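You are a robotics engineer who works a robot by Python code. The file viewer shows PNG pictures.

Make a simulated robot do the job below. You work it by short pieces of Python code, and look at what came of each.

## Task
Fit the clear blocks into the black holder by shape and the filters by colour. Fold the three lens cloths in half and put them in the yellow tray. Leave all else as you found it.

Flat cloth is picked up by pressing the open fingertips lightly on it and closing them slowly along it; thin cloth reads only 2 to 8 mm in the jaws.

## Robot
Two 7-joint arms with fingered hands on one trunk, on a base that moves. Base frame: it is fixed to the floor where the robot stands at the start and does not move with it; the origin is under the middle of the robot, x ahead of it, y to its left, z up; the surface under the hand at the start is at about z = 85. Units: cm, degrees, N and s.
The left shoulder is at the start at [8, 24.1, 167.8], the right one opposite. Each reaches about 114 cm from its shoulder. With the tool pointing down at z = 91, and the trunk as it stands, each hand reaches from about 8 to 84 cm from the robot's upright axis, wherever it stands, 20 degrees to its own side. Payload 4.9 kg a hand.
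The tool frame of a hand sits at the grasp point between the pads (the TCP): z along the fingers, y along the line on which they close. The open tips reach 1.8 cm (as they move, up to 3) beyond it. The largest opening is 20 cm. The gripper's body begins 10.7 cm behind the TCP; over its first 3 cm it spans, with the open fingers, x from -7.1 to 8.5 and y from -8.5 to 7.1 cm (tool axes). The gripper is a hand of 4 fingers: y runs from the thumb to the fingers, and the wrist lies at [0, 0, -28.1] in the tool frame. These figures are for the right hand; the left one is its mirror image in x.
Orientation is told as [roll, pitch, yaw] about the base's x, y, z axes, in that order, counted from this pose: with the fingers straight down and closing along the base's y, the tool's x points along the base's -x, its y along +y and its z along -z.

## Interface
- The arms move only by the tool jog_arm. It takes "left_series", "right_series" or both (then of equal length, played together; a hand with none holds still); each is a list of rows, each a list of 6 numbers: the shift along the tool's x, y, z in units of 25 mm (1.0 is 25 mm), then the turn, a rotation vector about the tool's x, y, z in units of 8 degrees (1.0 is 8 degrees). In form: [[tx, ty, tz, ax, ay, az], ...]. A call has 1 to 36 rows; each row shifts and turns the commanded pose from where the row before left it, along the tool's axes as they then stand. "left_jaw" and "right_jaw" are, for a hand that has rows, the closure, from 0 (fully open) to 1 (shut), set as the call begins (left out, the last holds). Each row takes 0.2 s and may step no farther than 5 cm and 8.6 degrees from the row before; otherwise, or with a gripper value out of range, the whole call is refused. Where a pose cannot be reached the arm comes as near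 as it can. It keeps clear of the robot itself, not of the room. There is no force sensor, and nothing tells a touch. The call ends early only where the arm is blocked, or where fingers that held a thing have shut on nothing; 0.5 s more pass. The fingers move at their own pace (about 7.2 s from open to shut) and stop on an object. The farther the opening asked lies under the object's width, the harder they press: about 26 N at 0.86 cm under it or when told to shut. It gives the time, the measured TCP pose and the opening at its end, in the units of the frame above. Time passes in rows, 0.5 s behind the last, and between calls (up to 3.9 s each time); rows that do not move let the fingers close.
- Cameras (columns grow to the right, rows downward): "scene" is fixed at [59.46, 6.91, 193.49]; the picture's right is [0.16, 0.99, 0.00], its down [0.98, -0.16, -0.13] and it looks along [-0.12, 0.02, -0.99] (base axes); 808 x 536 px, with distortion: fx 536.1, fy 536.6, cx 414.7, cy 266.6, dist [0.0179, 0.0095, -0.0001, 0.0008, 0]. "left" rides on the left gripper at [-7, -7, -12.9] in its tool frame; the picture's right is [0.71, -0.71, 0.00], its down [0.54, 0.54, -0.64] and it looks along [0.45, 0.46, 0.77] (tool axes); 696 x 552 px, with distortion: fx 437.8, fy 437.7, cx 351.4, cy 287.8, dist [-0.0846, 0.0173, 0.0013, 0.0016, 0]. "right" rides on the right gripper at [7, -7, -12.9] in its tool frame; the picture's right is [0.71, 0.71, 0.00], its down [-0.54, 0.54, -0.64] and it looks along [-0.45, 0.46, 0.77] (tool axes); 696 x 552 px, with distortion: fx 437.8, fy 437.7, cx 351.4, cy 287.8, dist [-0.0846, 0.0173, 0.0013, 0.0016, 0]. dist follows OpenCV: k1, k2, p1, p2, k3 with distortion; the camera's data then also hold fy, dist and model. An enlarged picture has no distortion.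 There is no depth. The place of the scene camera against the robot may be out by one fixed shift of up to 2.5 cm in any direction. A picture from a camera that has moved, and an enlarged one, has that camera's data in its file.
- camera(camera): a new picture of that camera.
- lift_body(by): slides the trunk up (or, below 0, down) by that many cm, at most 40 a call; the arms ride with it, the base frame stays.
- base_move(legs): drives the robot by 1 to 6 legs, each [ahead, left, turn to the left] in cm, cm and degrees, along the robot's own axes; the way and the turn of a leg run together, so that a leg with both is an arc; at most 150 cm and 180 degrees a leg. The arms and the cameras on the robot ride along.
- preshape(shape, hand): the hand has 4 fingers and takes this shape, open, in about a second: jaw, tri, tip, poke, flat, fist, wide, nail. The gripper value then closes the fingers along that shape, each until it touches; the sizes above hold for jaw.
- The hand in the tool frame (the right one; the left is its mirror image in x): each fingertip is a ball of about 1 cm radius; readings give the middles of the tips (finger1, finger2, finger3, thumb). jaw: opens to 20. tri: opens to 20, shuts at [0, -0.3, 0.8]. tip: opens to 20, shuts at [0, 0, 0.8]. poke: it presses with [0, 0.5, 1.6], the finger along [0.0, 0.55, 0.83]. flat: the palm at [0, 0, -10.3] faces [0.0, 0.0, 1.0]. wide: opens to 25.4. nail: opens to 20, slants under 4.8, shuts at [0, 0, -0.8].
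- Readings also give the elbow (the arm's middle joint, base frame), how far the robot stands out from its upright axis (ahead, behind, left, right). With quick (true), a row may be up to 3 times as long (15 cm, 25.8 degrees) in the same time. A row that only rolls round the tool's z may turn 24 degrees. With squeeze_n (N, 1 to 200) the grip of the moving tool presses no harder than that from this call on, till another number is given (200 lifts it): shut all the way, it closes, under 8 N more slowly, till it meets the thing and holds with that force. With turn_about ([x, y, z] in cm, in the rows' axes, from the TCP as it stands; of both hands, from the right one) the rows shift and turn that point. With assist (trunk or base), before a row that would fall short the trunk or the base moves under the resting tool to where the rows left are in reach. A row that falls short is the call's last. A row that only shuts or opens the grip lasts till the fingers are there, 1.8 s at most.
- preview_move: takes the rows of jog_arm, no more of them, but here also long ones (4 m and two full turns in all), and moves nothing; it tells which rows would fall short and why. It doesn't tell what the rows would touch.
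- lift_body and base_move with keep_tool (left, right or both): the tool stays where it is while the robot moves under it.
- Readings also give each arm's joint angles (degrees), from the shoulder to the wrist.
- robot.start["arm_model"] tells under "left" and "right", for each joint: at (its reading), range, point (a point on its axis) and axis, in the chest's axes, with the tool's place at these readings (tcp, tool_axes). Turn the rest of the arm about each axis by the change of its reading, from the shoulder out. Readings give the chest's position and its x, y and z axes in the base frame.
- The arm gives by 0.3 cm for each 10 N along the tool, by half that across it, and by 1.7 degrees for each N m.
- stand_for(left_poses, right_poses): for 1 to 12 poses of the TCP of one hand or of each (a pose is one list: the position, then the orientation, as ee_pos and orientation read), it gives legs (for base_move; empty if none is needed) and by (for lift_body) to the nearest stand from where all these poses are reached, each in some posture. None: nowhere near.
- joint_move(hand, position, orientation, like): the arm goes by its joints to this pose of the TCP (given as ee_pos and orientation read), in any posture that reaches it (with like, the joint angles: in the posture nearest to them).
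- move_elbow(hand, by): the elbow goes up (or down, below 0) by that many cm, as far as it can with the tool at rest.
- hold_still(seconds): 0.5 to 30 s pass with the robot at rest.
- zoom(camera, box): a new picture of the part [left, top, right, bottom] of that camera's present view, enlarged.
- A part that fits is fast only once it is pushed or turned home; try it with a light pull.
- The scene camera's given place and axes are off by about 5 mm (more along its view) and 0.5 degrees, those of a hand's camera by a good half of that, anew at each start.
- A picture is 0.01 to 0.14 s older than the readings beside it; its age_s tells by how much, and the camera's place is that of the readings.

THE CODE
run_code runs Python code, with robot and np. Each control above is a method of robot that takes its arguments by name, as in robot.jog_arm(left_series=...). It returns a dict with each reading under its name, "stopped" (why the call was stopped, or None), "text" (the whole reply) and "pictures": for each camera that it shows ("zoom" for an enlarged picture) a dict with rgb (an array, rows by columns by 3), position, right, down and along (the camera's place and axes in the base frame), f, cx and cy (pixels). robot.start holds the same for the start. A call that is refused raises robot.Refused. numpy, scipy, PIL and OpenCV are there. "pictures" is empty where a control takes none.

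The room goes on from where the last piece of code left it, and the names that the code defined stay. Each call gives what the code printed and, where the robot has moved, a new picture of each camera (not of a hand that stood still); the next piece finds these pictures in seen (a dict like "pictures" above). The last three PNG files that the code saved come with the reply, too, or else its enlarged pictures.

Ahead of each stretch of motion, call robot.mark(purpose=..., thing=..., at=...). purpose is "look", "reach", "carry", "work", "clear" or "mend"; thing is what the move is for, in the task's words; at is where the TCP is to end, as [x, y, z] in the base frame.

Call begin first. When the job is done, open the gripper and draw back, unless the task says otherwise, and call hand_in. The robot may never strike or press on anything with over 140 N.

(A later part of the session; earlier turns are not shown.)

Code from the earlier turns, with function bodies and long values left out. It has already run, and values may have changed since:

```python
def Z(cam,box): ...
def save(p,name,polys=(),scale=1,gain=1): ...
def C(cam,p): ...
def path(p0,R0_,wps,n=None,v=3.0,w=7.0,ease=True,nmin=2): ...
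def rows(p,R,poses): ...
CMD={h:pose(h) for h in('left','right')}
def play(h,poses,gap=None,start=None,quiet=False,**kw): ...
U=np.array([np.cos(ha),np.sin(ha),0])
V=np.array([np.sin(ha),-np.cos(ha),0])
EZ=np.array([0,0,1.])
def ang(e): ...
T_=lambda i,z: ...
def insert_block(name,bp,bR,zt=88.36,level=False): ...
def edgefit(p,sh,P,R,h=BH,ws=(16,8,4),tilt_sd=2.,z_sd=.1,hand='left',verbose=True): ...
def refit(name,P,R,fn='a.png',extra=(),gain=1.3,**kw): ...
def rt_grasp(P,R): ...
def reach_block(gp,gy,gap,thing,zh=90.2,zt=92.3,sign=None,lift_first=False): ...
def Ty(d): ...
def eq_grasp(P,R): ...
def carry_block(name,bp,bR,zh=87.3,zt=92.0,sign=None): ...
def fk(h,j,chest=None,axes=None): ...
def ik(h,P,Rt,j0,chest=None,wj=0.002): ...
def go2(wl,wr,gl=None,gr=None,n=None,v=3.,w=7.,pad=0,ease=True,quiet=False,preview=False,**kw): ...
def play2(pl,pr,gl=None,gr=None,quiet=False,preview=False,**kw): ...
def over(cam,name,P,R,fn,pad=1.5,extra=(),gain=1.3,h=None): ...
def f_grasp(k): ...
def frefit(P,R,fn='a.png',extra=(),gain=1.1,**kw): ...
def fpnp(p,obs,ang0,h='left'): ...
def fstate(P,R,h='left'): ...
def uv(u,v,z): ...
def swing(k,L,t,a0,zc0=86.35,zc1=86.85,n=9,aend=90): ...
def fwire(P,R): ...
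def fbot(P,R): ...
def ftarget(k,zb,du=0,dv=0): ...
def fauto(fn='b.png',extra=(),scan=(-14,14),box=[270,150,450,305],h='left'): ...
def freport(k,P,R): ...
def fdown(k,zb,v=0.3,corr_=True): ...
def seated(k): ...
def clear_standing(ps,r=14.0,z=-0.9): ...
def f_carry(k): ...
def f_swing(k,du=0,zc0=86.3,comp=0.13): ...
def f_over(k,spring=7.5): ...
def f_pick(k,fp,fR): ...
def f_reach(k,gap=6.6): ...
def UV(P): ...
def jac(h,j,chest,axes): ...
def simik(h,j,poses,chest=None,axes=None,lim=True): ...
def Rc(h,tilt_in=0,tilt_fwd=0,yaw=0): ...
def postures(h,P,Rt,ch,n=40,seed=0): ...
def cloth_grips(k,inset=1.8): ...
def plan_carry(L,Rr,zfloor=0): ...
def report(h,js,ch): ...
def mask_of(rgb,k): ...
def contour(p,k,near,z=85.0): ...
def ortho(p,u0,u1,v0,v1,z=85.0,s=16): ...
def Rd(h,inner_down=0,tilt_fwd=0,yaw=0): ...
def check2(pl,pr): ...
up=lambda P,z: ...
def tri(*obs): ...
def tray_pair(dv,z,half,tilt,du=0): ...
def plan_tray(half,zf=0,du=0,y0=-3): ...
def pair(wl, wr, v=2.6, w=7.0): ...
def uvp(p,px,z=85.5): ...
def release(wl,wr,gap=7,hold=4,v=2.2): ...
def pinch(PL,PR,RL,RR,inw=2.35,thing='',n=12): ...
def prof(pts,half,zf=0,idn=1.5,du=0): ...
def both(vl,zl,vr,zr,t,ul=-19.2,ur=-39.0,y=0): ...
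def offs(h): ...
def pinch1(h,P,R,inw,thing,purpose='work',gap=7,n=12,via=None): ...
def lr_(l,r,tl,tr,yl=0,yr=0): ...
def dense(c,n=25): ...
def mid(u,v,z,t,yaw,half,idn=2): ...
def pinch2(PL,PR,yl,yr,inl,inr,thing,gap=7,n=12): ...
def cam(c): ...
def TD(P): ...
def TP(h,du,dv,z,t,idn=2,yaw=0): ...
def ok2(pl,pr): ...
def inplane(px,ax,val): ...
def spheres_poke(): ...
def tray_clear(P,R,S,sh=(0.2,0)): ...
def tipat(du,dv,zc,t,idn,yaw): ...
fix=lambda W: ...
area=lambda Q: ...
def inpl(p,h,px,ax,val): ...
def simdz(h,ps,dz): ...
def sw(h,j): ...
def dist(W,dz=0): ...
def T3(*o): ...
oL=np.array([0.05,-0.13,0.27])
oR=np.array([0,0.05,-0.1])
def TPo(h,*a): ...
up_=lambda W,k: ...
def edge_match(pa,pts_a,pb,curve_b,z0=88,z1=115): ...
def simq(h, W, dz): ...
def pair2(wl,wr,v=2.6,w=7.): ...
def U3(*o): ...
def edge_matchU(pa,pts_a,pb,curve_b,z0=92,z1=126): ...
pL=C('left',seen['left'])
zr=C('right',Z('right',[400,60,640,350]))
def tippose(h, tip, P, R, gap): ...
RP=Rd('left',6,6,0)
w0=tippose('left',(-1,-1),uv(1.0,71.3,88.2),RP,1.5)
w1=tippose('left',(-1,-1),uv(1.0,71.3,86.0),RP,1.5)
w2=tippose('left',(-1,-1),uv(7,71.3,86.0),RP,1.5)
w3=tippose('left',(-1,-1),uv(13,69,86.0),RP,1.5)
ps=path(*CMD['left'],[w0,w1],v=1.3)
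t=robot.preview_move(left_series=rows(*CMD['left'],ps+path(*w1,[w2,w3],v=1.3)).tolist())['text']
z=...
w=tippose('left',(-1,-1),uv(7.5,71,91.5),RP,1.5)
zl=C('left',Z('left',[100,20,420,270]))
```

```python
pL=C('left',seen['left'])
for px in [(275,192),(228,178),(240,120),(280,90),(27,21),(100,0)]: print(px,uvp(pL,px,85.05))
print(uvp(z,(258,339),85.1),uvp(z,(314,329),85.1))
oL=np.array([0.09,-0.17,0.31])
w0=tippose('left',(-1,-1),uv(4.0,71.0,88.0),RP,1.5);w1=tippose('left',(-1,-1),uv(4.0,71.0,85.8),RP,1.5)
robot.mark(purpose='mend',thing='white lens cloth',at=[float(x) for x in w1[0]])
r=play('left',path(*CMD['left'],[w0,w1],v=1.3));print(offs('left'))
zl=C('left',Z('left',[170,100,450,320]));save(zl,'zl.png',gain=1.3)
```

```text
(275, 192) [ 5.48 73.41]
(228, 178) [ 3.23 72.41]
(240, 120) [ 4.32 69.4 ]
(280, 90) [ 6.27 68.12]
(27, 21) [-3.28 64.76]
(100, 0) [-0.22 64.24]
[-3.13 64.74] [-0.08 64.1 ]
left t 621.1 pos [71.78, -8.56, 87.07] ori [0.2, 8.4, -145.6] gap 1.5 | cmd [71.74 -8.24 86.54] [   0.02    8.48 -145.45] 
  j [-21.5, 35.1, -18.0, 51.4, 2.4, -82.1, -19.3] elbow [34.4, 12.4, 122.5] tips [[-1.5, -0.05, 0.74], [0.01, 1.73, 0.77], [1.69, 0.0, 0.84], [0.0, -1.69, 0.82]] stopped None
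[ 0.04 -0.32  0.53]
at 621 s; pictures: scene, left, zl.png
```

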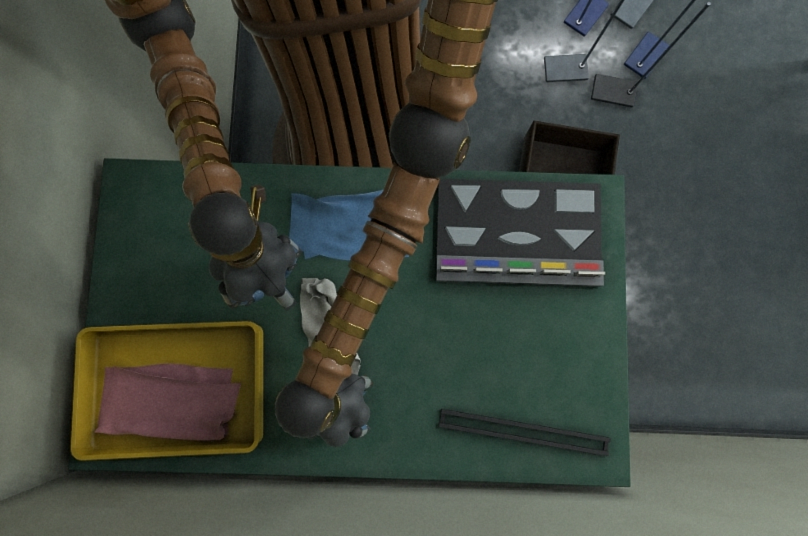

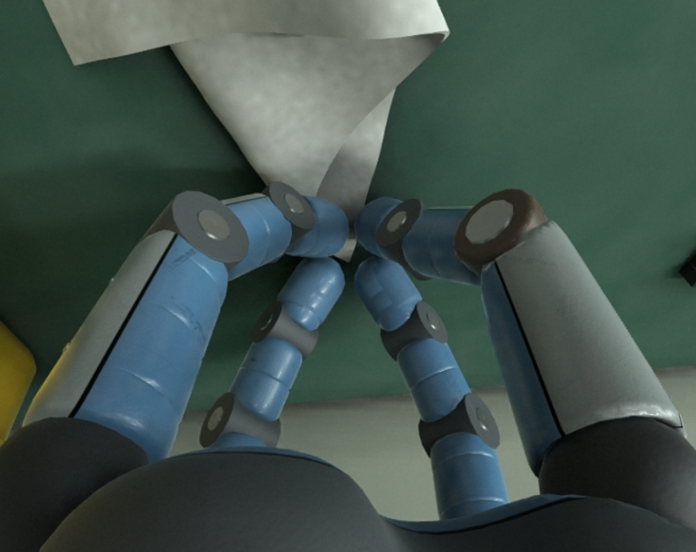

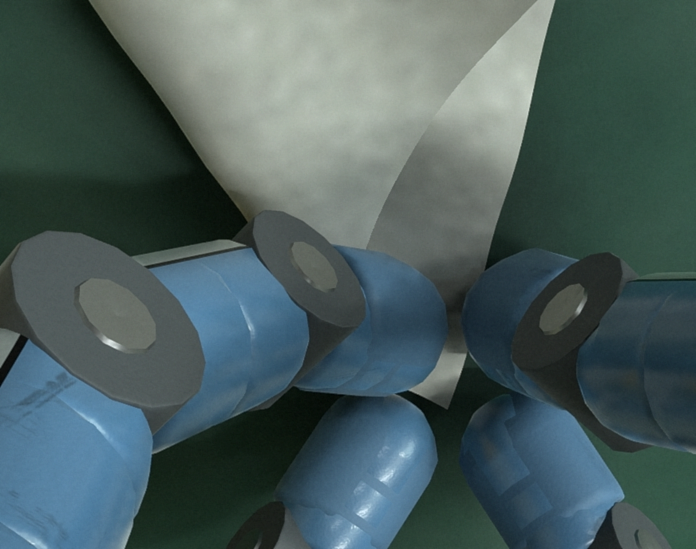

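```python
tpL=lambda u,v,zz,R=RP:tippose('left',(-1,-1),uv(u,v,zz),R,1.5)
RQ=Rd('right',5,-4,0);tpR=lambda u,v,zz,R=RQ:tippose('right',(1,1),uv(u,v,zz),R,3.5)
a=[tpL(4.3,71.2,86.6),tpL(5.1,71.7,86.6),tpL(5.1,71.7,85.83)]
pl=a+[a[-1]];pl+=path(*a[-1],[tpL(9,71.5,85.83),tpL(13,70,85.83)],v=1.3)
pr=path(*CMD['right'],[(uv(-8,56,95),Rd('right',3,3,0)),tpR(-3,63,91.5)],n=len(pl))
check2(pl,pr)
if ok2(pl,pr):
    robot.mark(purpose='mend',thing='white lens cloth',at=[float(x) for x in pl[-1][0]])
    r=play2(pl,pr);print(offs('left'),offs('right'))
```

```text
left j3 -18..-17 j4min 47 j6min -84 j7 -27..-20 elbowU 18..23 elbow r min 37 zmin 120 wristU min 2
right j3 11..14 j4min 92 j6min -110 j7 -28..-22 elbowU -25..-16 elbow r min 26 zmin 112 wristU min -8
left t 624.2 pos [72.68, 0.4, 87.15] ori [0.5, 8.4, -145.6] gap 1.5 | cmd [72.43  0.79 86.57] [   0.02    8.48 -145.45] 
  j [-13.0, 28.9, -17.4, 61.8, 1.0, -85.1, -27.0] elbow [32.1, 17.3, 119.6] tips [[-1.74, -0.13, 0.81], [0.01, 1.73, 0.77], [1.69, 0.0, 0.84], [0.0, -1.69, 0.82]] stopped None
right t 624.2 pos [59.0, -16.28, 92.54] ori [-6.3, -0.7, -55.4] gap 3.54 | cmd [ 59.14 -16.25  92.7 ] [ -6.36  -0.7  -55.55] 
  j [-21.7, 11.6, 13.2, 93.9, -6.4, -110.3, -27.6] elbow [20.4, -20.1, 113.9] tips [[2.75, 0.05, 0.83], [0.0, 2.74, 0.79], [-2.69, 0.03, 0.79], [0.0, -2.78, 0.8]] stopped None
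[ 0.25 -0.39  0.58] [-0.14 -0.03 -0.16]
at 624 s; pictures: scene, right, left
```

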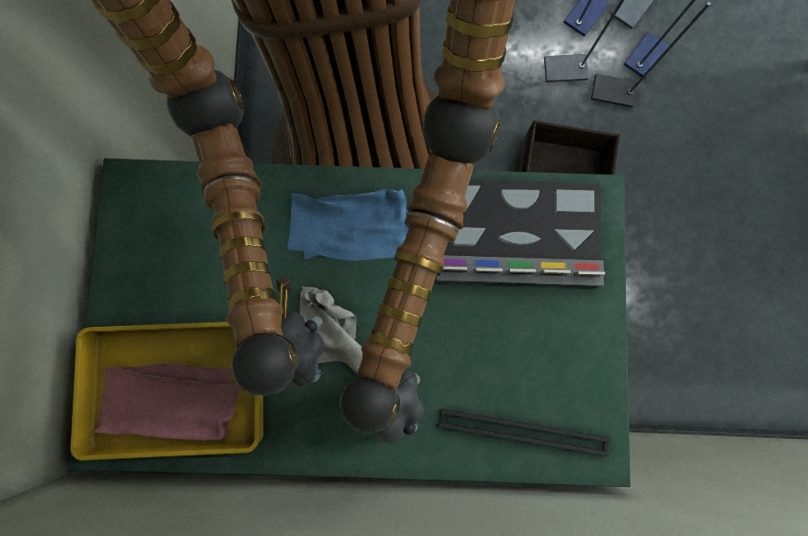

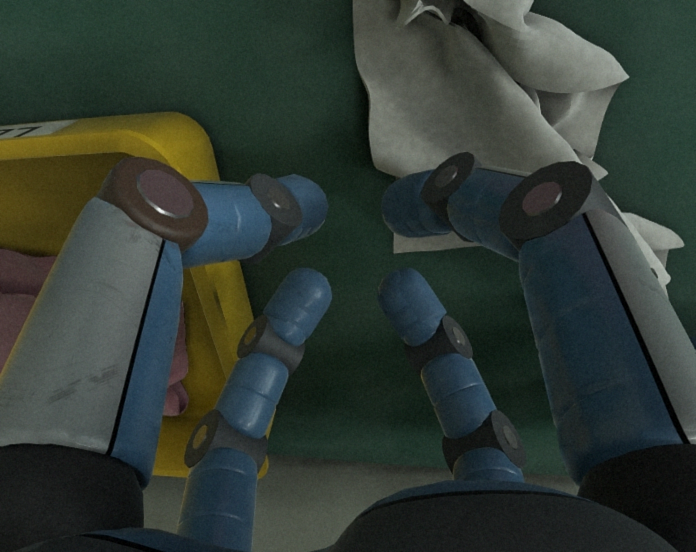

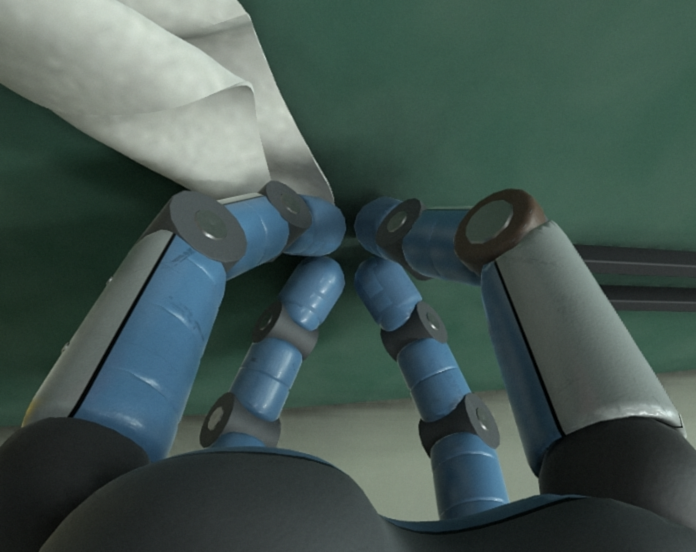

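```python
pL=C('left',seen['left']);pR=C('right',seen['right'])
br=uvp(pR,(393,253),85.1);print(br,uvp(pR,(480,246),85.1),uvp(pR,(375,165),85.1),uvp(pL,(50,110),85.1),uvp(pL,(190,190),85.3))
zr=C('right',Z('right',[340,120,560,300]));save(zr,'zr.png',gain=2.2)
zl=C('left',Z('left',[220,130,420,290]));save(zl,'zl.png',gain=1.4)
```

```text
[-3.52 64.68] [ 1.11 63.93] [-4.72 59.7 ] [ 4.55 65.32] [ 8.32 68.53]
at 624 s; pictures: zr.png, zl.png
```

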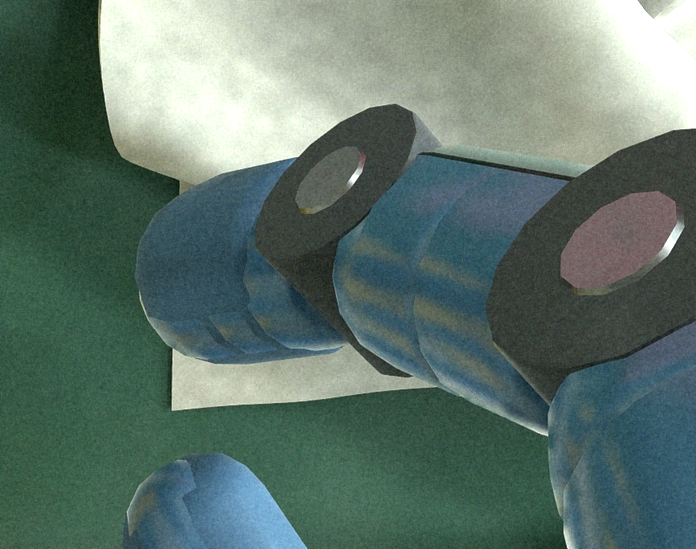

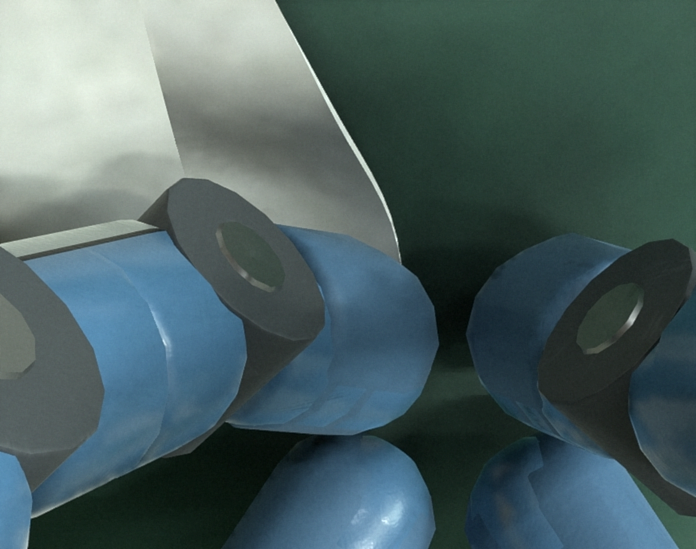

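```python
oR=np.array([-0.12,0,-0.14])
a=path(*CMD['right'],[tpR(-2.2,63.3,88),tpR(-2.2,63.3,85.8)],v=1.3);pr=a+[a[-1]];pl=[CMD['left']]*len(pr)
b=path(*CMD['left'],[tpL(17,68,85.85),tpL(20,65.5,85.85)],v=1.0);pl+=b;pr+=[pr[-1]]*len(b)
if ok2(pl,pr):
    robot.mark(purpose='mend',thing='white lens cloth',at=[float(x) for x in pl[-1][0]])
    r=play2(pl,pr);print(offs('left'),offs('right'))
    z=C('scene',Z('scene',[260,250,470,430]));save(z,'z.png',gain=1.3)
```

```text
left t 628.5 pos [69.54, 8.26, 87.19] ori [0.5, 8.5, -145.5] gap 1.47 | cmd [69.32  8.5  86.59] [   0.02    8.48 -145.45] 
  j [-5.8, 20.3, -16.5, 74.7, -1.1, -88.8, -34.1] elbow [26.9, 21.1, 116.3] tips [[-1.74, -0.13, 0.81], [0.01, 1.73, 0.77], [1.69, 0.0, 0.84], [0.0, -1.69, 0.82]] stopped None
right t 628.5 pos [59.68, -15.38, 87.19] ori [-5.9, -0.7, -55.3] gap 3.52 | cmd [ 59.71 -15.47  87.04] [ -6.36  -0.7  -55.55] 
  j [-21.6, 11.8, 12.8, 86.1, -5.9, -102.5, -26.4] elbow [20.6, -20.0, 113.9] tips [[2.75, 0.05, 0.83], [-0.03, 2.61, 0.79], [-2.69, 0.03, 0.79], [0.0, -2.78, 0.8]] stopped None
[ 0.22 -0.24  0.6 ] [-0.03  0.09  0.15]
at 628 s; pictures: scene, right, left, z.png
```

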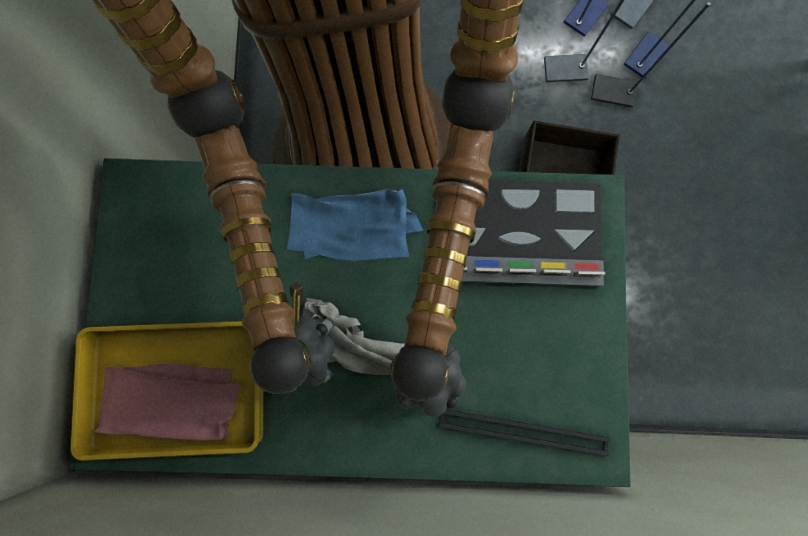

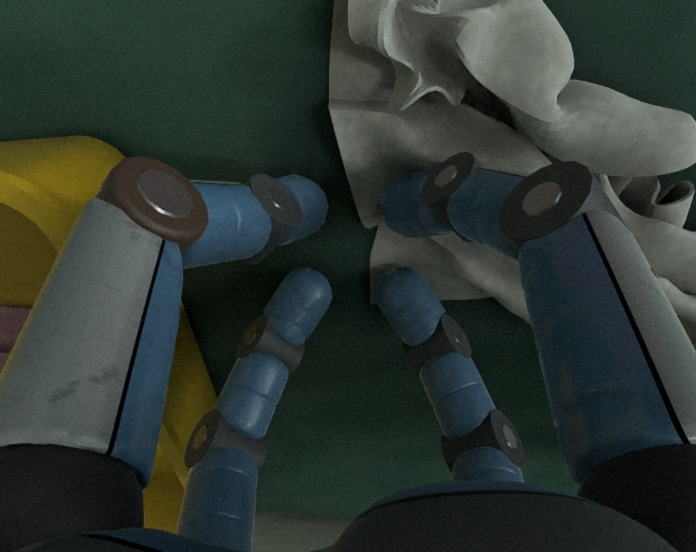

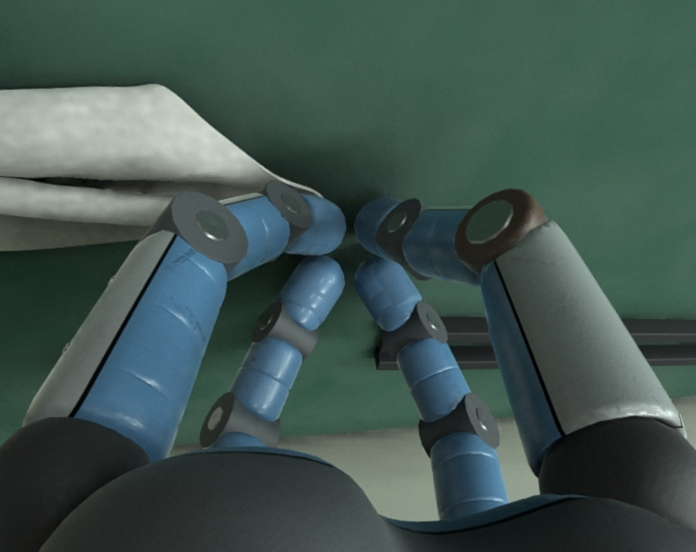

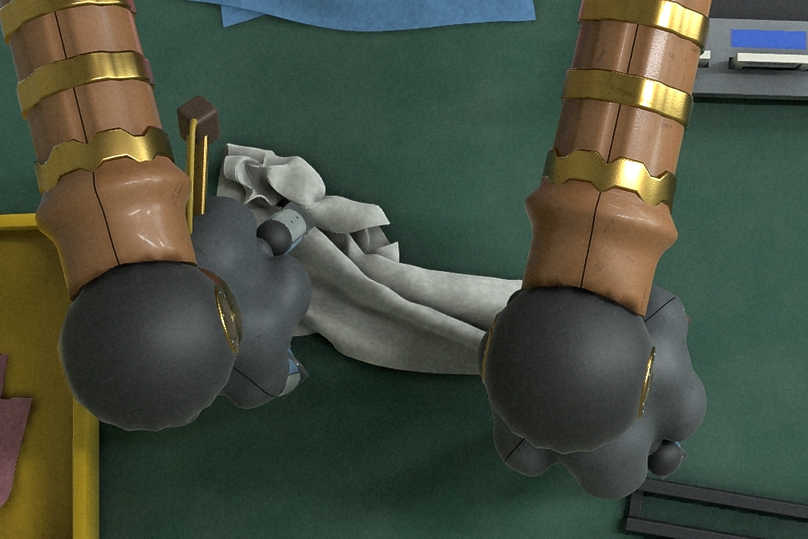

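```python
wl=[(CMD['left'][0]+2*EZ,RP),(uv(19.5,65,92),Rd('left',2,3,0))]
wr=[(CMD['right'][0]+2*EZ,RQ),(uv(-3.5,63,92),Rd('right',2,3,0))]
pl,pr=pair2(wl,wr,v=1.2)
robot.mark(purpose='reach',thing='white lens cloth',at=[float(x) for x in wl[-1][0]])
r=play2(pl[:3],pr[:3],quiet=True);r=play2(pl[3:]+[pl[-1]]*3,pr[3:]+[pr[-1]]*3,gl=6,gr=6)
zl=C('left',Z('left',[130,30,450,290]));save(zl,'zl.png',gain=1.4)
zr=C('right',Z('right',[270,20,600,290]));save(zr,'zr.png',gain=2.2)
z=C('scene',Z('scene',[290,280,450,390]));save(z,'z.png',gain=1.3)
```

```text
left t 631.8 pos [67.66, 6.96, 92.28] ori [0.7, 3.9, -145.5] gap 5.92 | cmd [67.5   7.02 92.  ] [   0.71    3.53 -145.69] 
  j [-6.1, 20.2, -15.5, 82.1, 2.5, -98.6, -34.4] elbow [26.9, 21.1, 116.3] tips [[-3.97, 0.04, 0.84], [-0.02, 3.99, 0.79], [3.9, -0.05, 0.83], [0.0, -3.9, 0.71]] stopped None
right t 631.8 pos [61.1, -15.28, 91.88] ori [0.6, -3.6, -55.6] gap 5.92 | cmd [ 61.24 -15.2   92.  ] [  0.71  -3.53 -55.84] 
  j [-21.8, 9.6, 12.4, 95.7, -5.3, -102.7, -26.1] elbow [19.0, -20.6, 113.4] tips [[3.93, 0.04, 0.81], [0.03, 3.9, 0.78], [-3.93, 0.06, 0.81], [0.0, -3.96, 0.81]] stopped None
at 632 s; pictures: scene, right, left, zl.png, zr.png, z.png
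```

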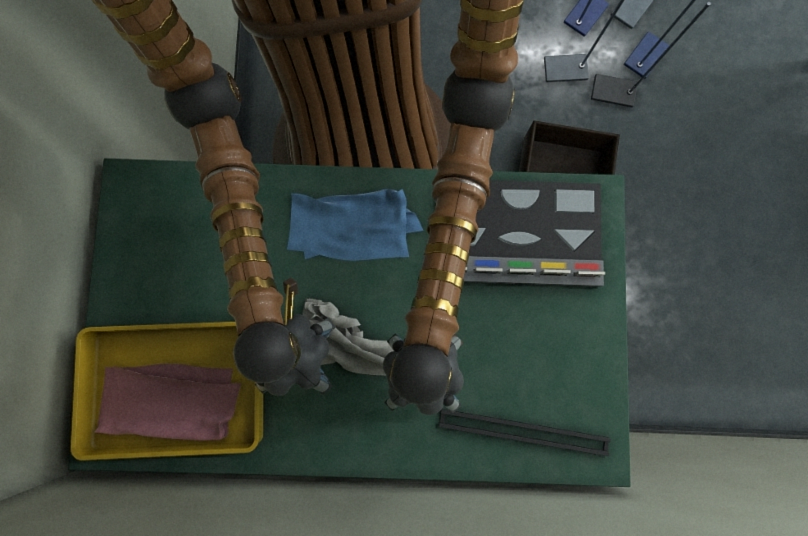

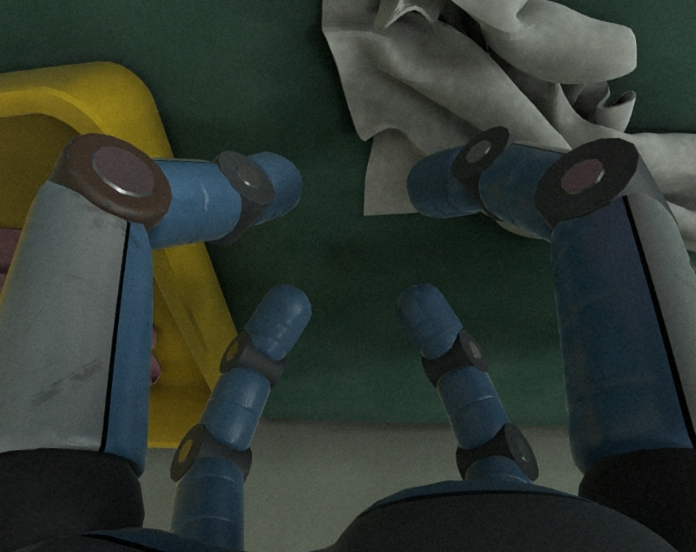

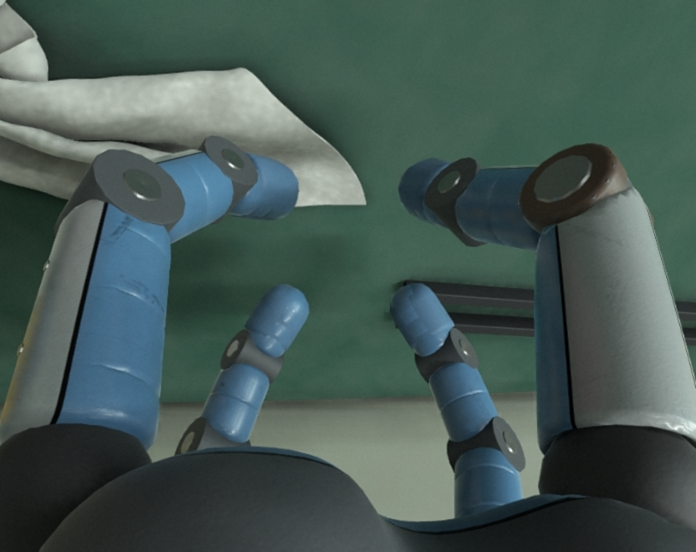

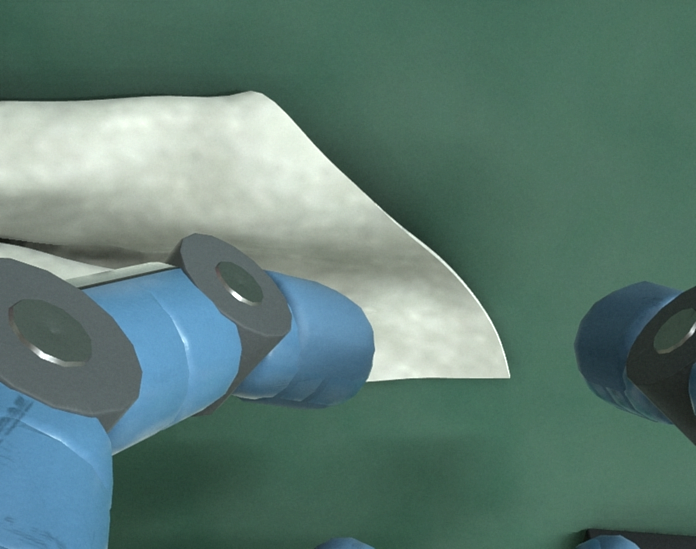

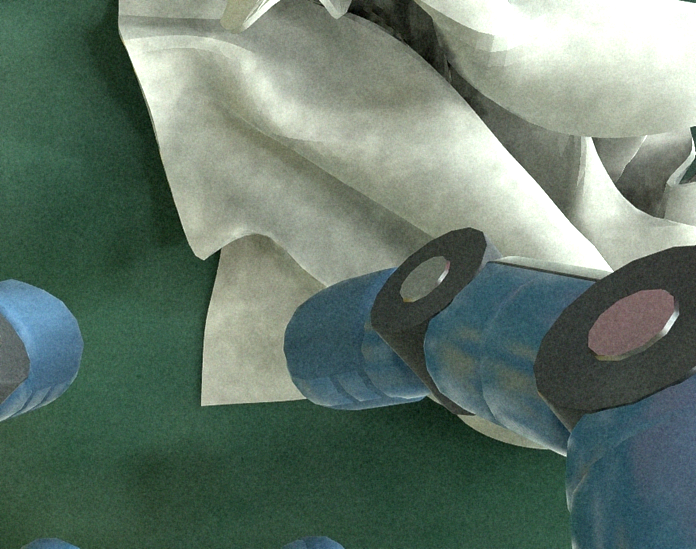

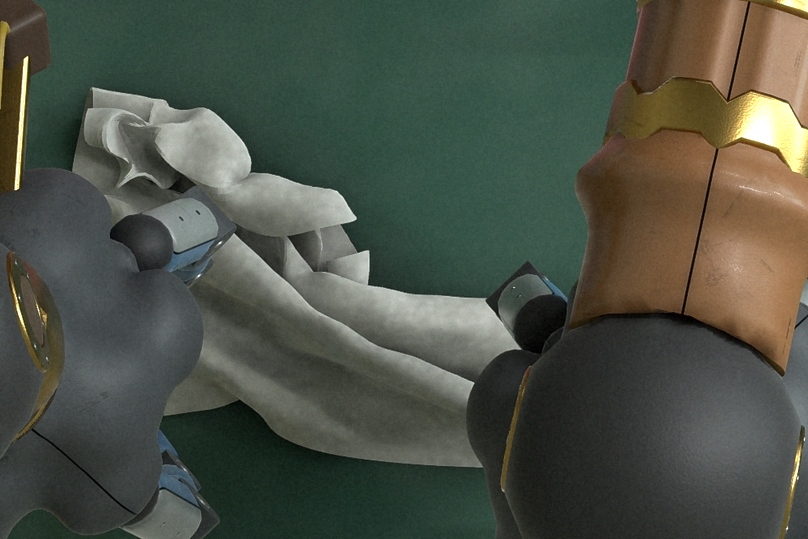

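```python
pL=C('left',seen['left']);pR=C('right',seen['right'])
print('BR',uvp(zr,(201,405),85.0),'edge',uvp(zr,(303,400),85.0),uvp(z,(240,401),85.0),'side',uvp(zr,(218,253),85.0))
for px in [(205,258),(255,234),(325,283),(465,418)]: print(px,[uvp(zr,px,zz).tolist() for zz in (85.3,86,87)])
print('BL',uvp(zl,(510,378),85.0),'edge',uvp(zl,(370,381),85.0))
for px in [(490,315),(440,255),(360,190),(265,95),(380,260)]: print(px,[uvp(zl,px,zz).tolist() for zz in (85.1,86,87)])
```

```text
BR [-3.47 65.02] edge [-0.77 64.78] [ 2.18 64.1 ] side [-3.17 60.8 ]
(205, 258) [[-3.47, 60.79], [-3.47, 60.47], [-3.47, 60.02]]
(255, 234) [[-2.35, 60.2], [-2.39, 59.91], [-2.45, 59.49]]
(325, 283) [[-0.64, 61.34], [-0.74, 61.01], [-0.89, 60.53]]
(465, 418) [[3.5, 65.02], [3.24, 64.55], [2.87, 63.88]]
BL [20.64 66.9 ] edge [16.92 66.91]
(490, 315) [[20.08, 64.98], [20.03, 64.49], [19.98, 63.95]]
(440, 255) [[18.87, 63.39], [18.88, 62.98], [18.88, 62.51]]
(360, 190) [[17.12, 61.84], [17.2, 61.49], [17.3, 61.11]]
(265, 95) [[15.33, 59.85], [15.49, 59.59], [15.68, 59.31]]
(380, 260) [[17.45, 63.5], [17.52, 63.07], [17.59, 62.6]]
at 632 s; pictures: none, as the robot has not moved
```

```python
oL=np.array([0.12,-0.08,0.30]);oR=np.array([-0.12,-0.04,-0.12])
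def corner_pinch(cL,outL,gL,RL,cR,outR,gR,RR,thing,zc=86.82):
    S={}
    for h,c,o,g,R,of in(('left',cL,outL,gL,RL,oL),('right',cR,outR,gR,RR,oR)):
        c=np.array(c);o=np.array(o)/np.linalg.norm(o);a=(g/2+1)*.7071
        S[h]=(uv(*(c+a*o),zc)-of,uv(*(c+.75*o),zc)-of,R)
    wl=[(S['left'][0]+2*EZ,RL),(S['left'][0],RL)];wr=[(S['right'][0]+2*EZ,RR),(S['right'][0],RR)]
    pl,pr=pair2(wl,wr,v=1.2,w=6);check2(pl,pr)
    if not ok2(pl,pr): return
    robot.mark(purpose='reach',thing=thing,at=[float(x) for x in S['left'][0]])
    play2(pl,pr,gl=gL,gr=gR);print(offs('left'),offs('right'));return S
def corner_close(S,thing,n=8):
    k=np.r_[np.arange(1,n+1)/n,1,1,1,1];zz=np.r_[np.zeros(n-1),.1,.2,.3,.4,.4]
    f=lambda s:[(s[0]+(s[1]-s[0])*t+z_*EZ,s[2]) for t,z_ in zip(k,zz)]
    robot.mark(purpose='work',thing=thing,at=[float(x) for x in S['left'][1]])
    return play2(f(S['left']),f(S['right']),gl=0,gr=0,squeeze_n=18)
S=corner_pinch((17.22,64.52),(.824,.567),4.7,Rd('left',2,0,-34.5),(-1.15,62.45),(-.68,.733),5.1,Rd('right',0,2,-43),'white lens cloth')
```

```text
left j3 -21..-16 j4min 70 j6min -98 j7 -67..-37 elbowU 26..27 elbow r min 35 zmin 117 wristU min 18
right j3 13..18 j4min 85 j6min -103 j7 -23..16 elbowU -16..-15 elbow r min 28 zmin 114 wristU min -3
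left t 634.7 pos [68.27, 6.53, 87.06] ori [-1.1, 1.4, 179.9] gap 4.73 | cmd [68.16  6.62 86.52] [ -1.41   1.41 179.72] 
  j [-3.0, 23.0, -21.2, 71.5, 6.5, -92.1, -67.2] elbow [28.9, 21.6, 117.2] tips [[-3.2, 0.05, 0.78], [0.15, 3.28, 0.82], [3.31, 0.01, 0.81], [0.03, -3.38, 0.85]] stopped None
right t 634.7 pos [62.62, -14.76, 87.06] ori [1.3, -1.4, -98.6] gap 5.08 | cmd [ 62.75 -14.77  86.94] [  1.41  -1.41 -98.78] 
  j [-24.2, 12.2, 16.7, 85.8, -5.3, -96.5, 15.9] elbow [20.7, -19.6, 114.0] tips [[3.5, 0.01, 0.74], [-0.04, 3.52, 0.73], [-3.48, -0.07, 0.8], [0.03, -3.49, 0.79]] stopped None
[ 0.11 -0.09  0.54] [-0.13  0.01  0.12]
at 635 s; pictures: scene, right, left
```

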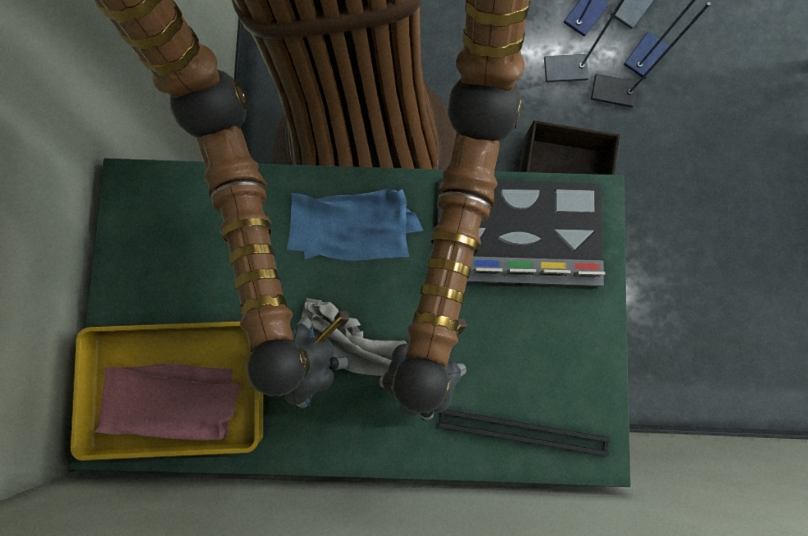

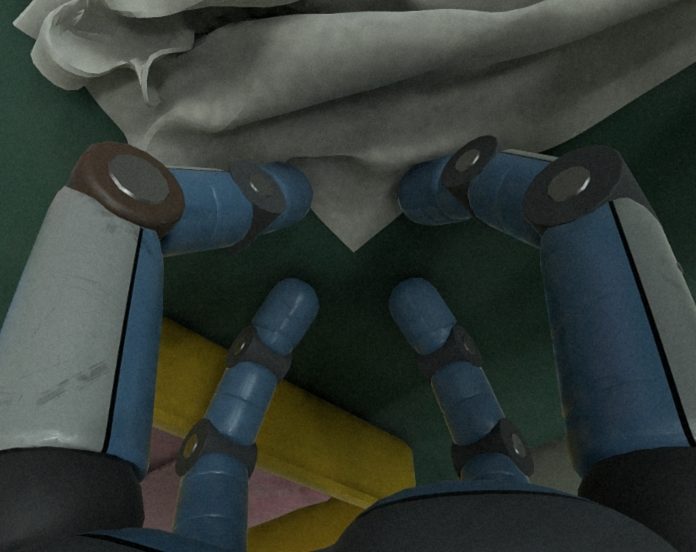

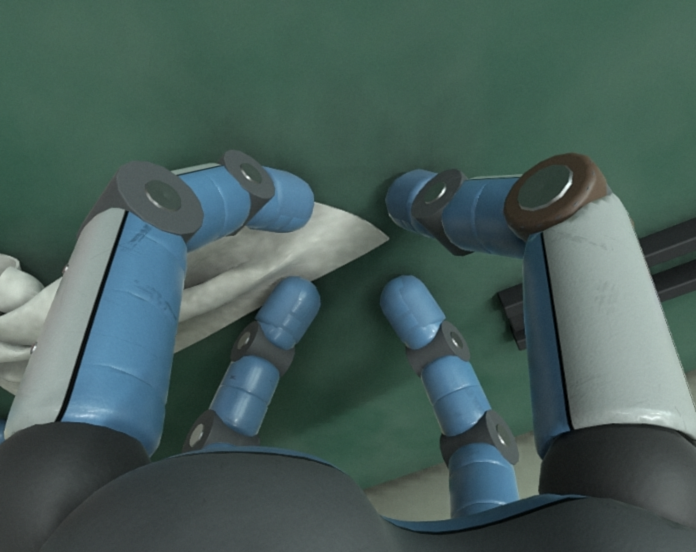

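```python
r=corner_close(S,'white lens cloth',n=9)
pl,pr=pair2([(CMD['left'][0]+6*EZ,CMD['left'][1])],[(CMD['right'][0]+6*EZ,CMD['right'][1])],v=1.2)
robot.mark(purpose='carry',thing='white lens cloth',at=[float(x) for x in pl[-1][0]])
r=play2(pl,pr)
```

```text
left t 637.8 pos [67.15, 5.37, 87.31] ori [-1.4, 1.5, 179.8] gap 0.2 | cmd [67.01  5.48 86.92] [ -1.41   1.41 179.72] 
  j [-3.8, 21.8, -21.6, 73.7, 5.9, -93.1, -65.8] elbow [28.0, 21.3, 116.8] tips [[-1.14, 0.07, 0.08], [-0.39, 1.66, 0.46], [0.27, 0.59, 1.01], [-0.01, -0.61, 0.85]] stopped None
right t 637.8 pos [61.57, -13.35, 87.21] ori [1.5, -1.5, -98.6] gap 1.83 | cmd [ 61.7  -13.35  87.34] [  1.41  -1.41 -98.78] 
  j [-25.6, 11.0, 15.9, 87.7, -5.0, -97.1, 18.0] elbow [19.7, -19.7, 113.7] tips [[1.48, 0.54, 0.43], [-0.36, -0.25, 0.76], [1.44, -0.99, -0.14], [0.06, -2.31, 0.58]] stopped None
left t 638.9 pos [67.12, 5.41, 89.82] ori [-1.4, 1.5, 179.8] gap 0.18 | cmd [67.12  5.41 89.82] [ -1.4   1.5 179.8] 
  j [-3.5, 21.7, -21.5, 77.3, 5.9, -96.6, -65.8] elbow [28.0, 21.5, 116.7] tips [[-1.14, 0.07, 0.08], [-0.39, 1.66, 0.46], [0.27, 0.59, 1.01], [-0.01, -0.61, 0.85]] stopped stopped in row 4 (right hand): the held thing left the tool; the commanded pose is now the measured one
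right t 638.9 pos [61.54, -13.34, 89.83] ori [1.6, -1.5, -98.6] gap 0.0 | cmd [ 61.54 -13.34  89.83] [  1.6  -1.5 -98.6] 
  j [-25.5, 11.1, 15.7, 91.1, -5.0, -100.6, 17.8] elbow [19.8, -19.6, 113.7] tips [[1.47, 0.51, 1.51], [-0.52, 0.89, 1.22], [0.39, -0.42, 0.64], [0.03, -1.72, 1.21]] stopped stopped in row 4 (right hand): the held thing left the tool; the commanded pose is now the measured one
at 639 s; pictures: scene, right, left
```

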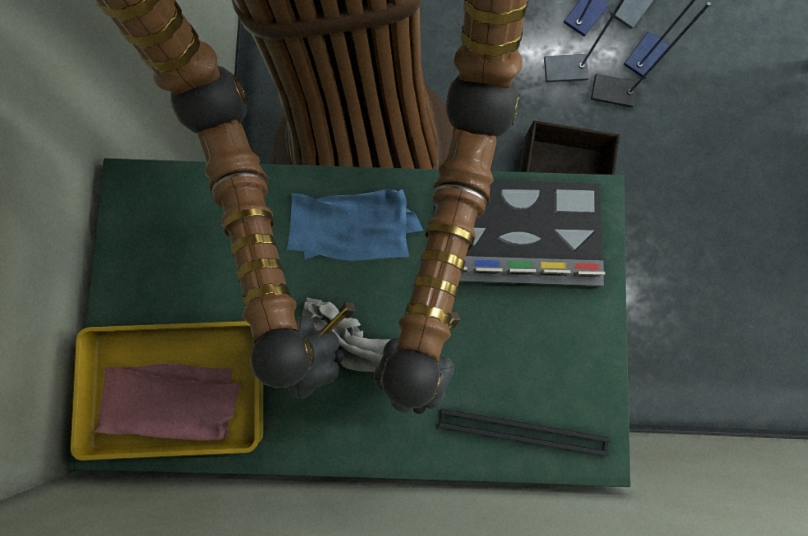

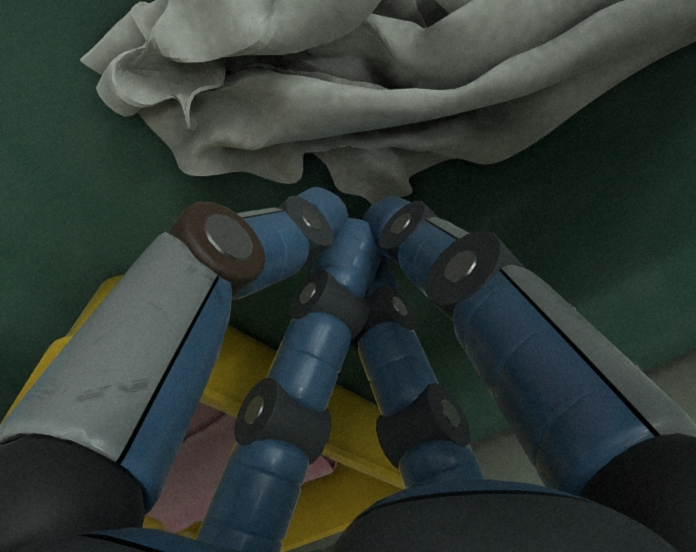

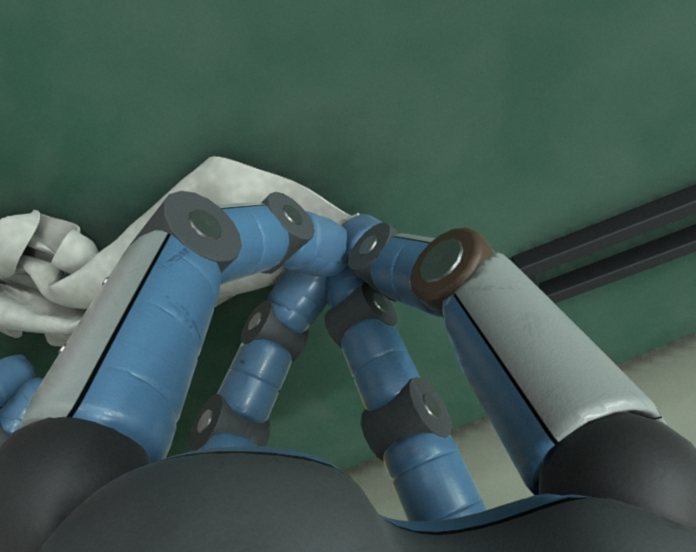

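```python
robot.mark(purpose='mend',thing='white lens cloth',at=[float(x) for x in uv(-2.5,62.5,91.5)])
r=play('right',path(*CMD['right'],[(uv(-2.2,62.2,91.5),Rd('right',0,2,-43))],n=10),gap=5)
zr=C('right',Z('right',[200,60,520,300]));save(zr,'zr.png',gain=2.2)
zl=C('left',Z('left',[170,130,450,340]));save(zl,'zl.png',gain=1.4)
```

```text
right t 642.2 pos [60.64, -13.8, 91.45] ori [1.5, -1.5, -98.6] gap 4.93 | cmd [ 60.7  -13.78  91.5 ] [  1.41  -1.41 -98.78] 
  j [-25.5, 10.1, 15.6, 94.6, -4.8, -103.2, 17.7] elbow [19.2, -19.9, 113.5] tips [[3.51, 0.01, 0.83], [-0.04, 3.39, 0.96], [-3.48, 0.0, 0.75], [0.04, -3.46, 0.73]] stopped None
at 642 s; pictures: scene, right, zr.png, zl.png
```

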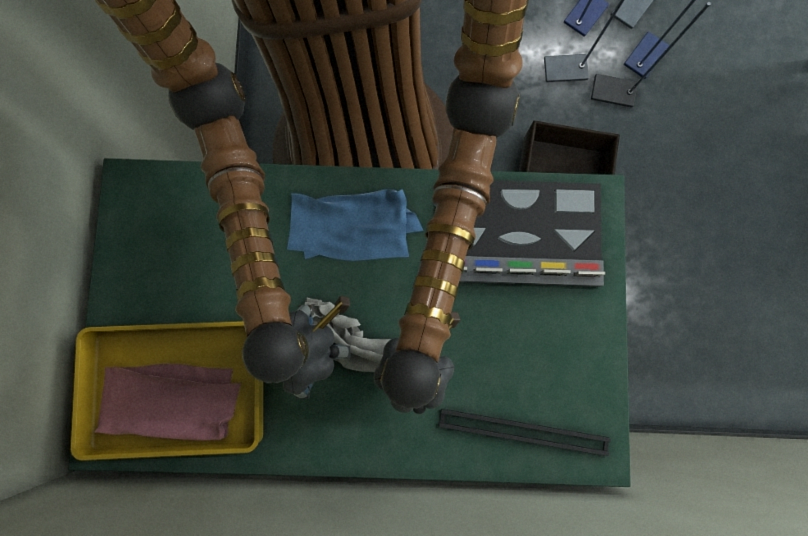

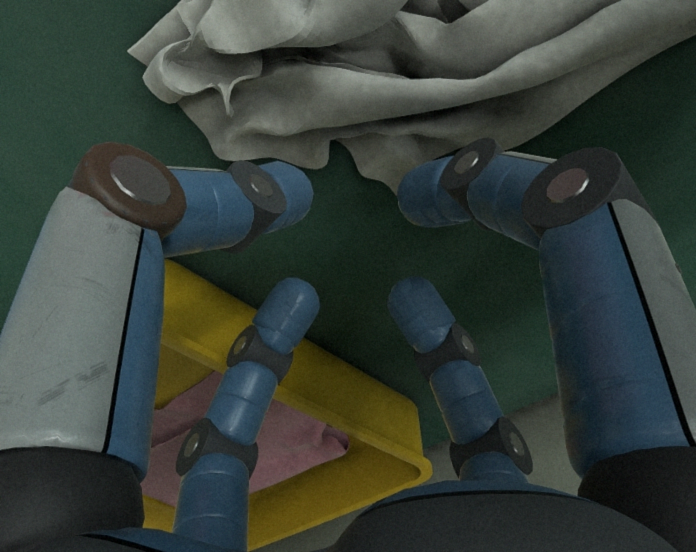

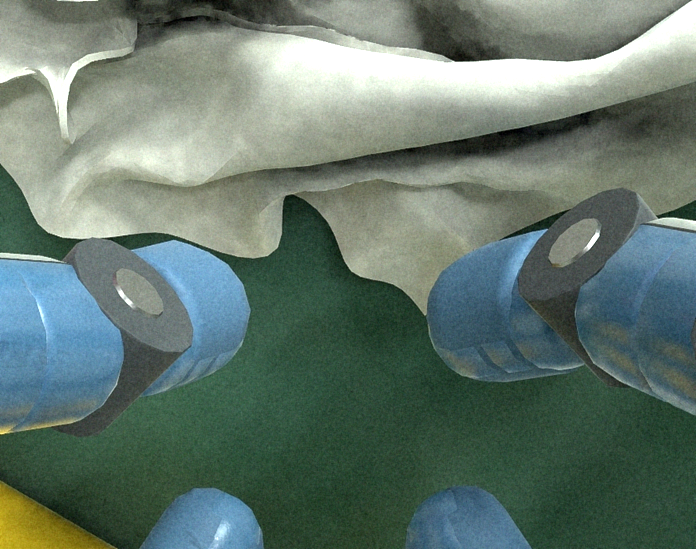

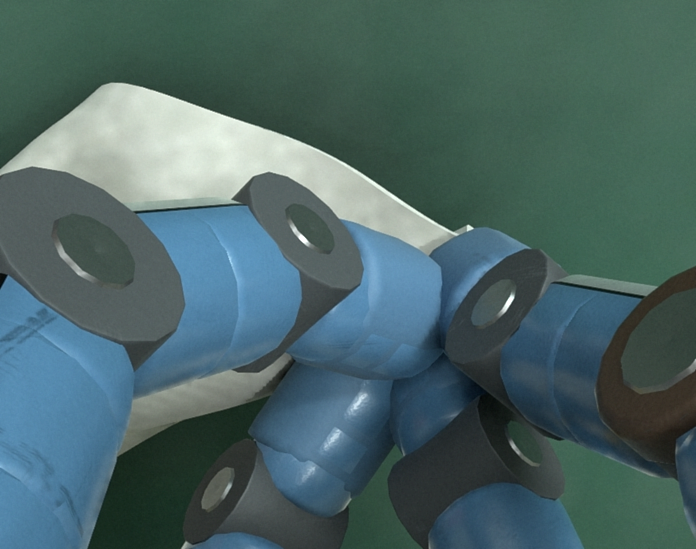

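```python
r=play('left',path(*CMD['left'],[(CMD['left'][0]+3.5*EZ,CMD['left'][1])],v=1.2))
zl=C('left',Z('left',[130,60,450,300]));save(zl,'zl.png',gain=1.4)
```

```text
left t 643.5 pos [67.1, 5.43, 93.31] ori [-1.4, 1.5, 179.8] gap 0.18 | cmd [67.12  5.41 93.32] [ -1.4   1.5 179.8] 
  j [-3.3, 22.1, -21.4, 81.7, 6.1, -101.3, -65.7] elbow [28.2, 21.5, 116.9] tips [[-1.14, 0.07, 0.08], [-0.39, 1.66, 0.46], [0.27, 0.59, 1.01], [-0.01, -0.61, 0.85]] stopped None
at 644 s; pictures: scene, left, zl.png
```

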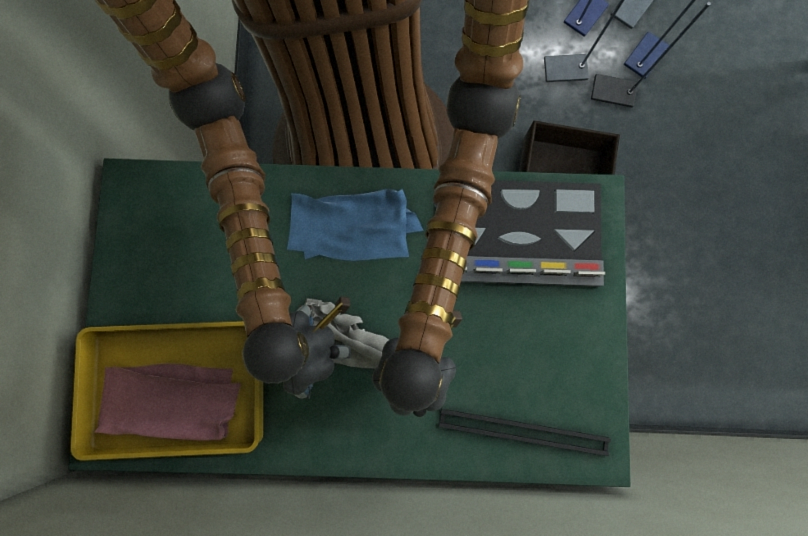

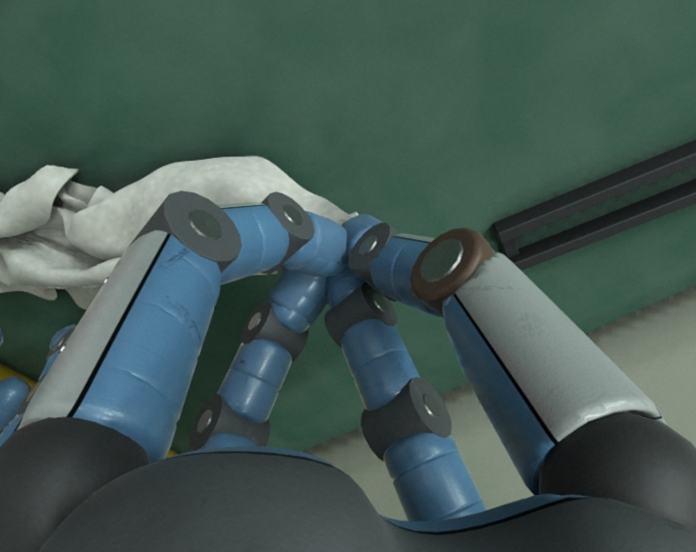

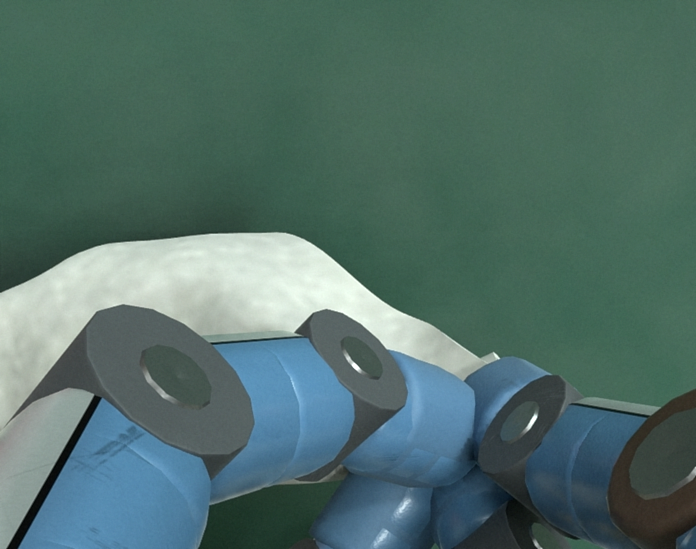

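```python
pR=cam('right');zr=C('right',Z('right',[230,60,530,280]));save(zr,'zr.png',gain=2.2)
pL=C('left',seen['left'])
for px in [(395,195),(362,176),(340,143),(380,160),(440,155),(320,168),(500,162)]: print(px,[uvp(pR,px,zz).tolist() for zz in (85.1,86)])
```

```text
(395, 195) [[-1.3, 63.87], [-1.02, 63.42]]
(362, 176) [[-1.8, 62.03], [-1.49, 61.66]]
(340, 143) [[-1.43, 60.14], [-1.14, 59.87]]
(380, 160) [[-0.65, 61.98], [-0.4, 61.62]]
(440, 155) [[1.53, 63.63], [1.68, 63.19]]
(320, 168) [[-2.95, 60.4], [-2.59, 60.11]]
(500, 162) [[3.4, 65.78], [3.46, 65.24]]
at 644 s; pictures: zr.png
```

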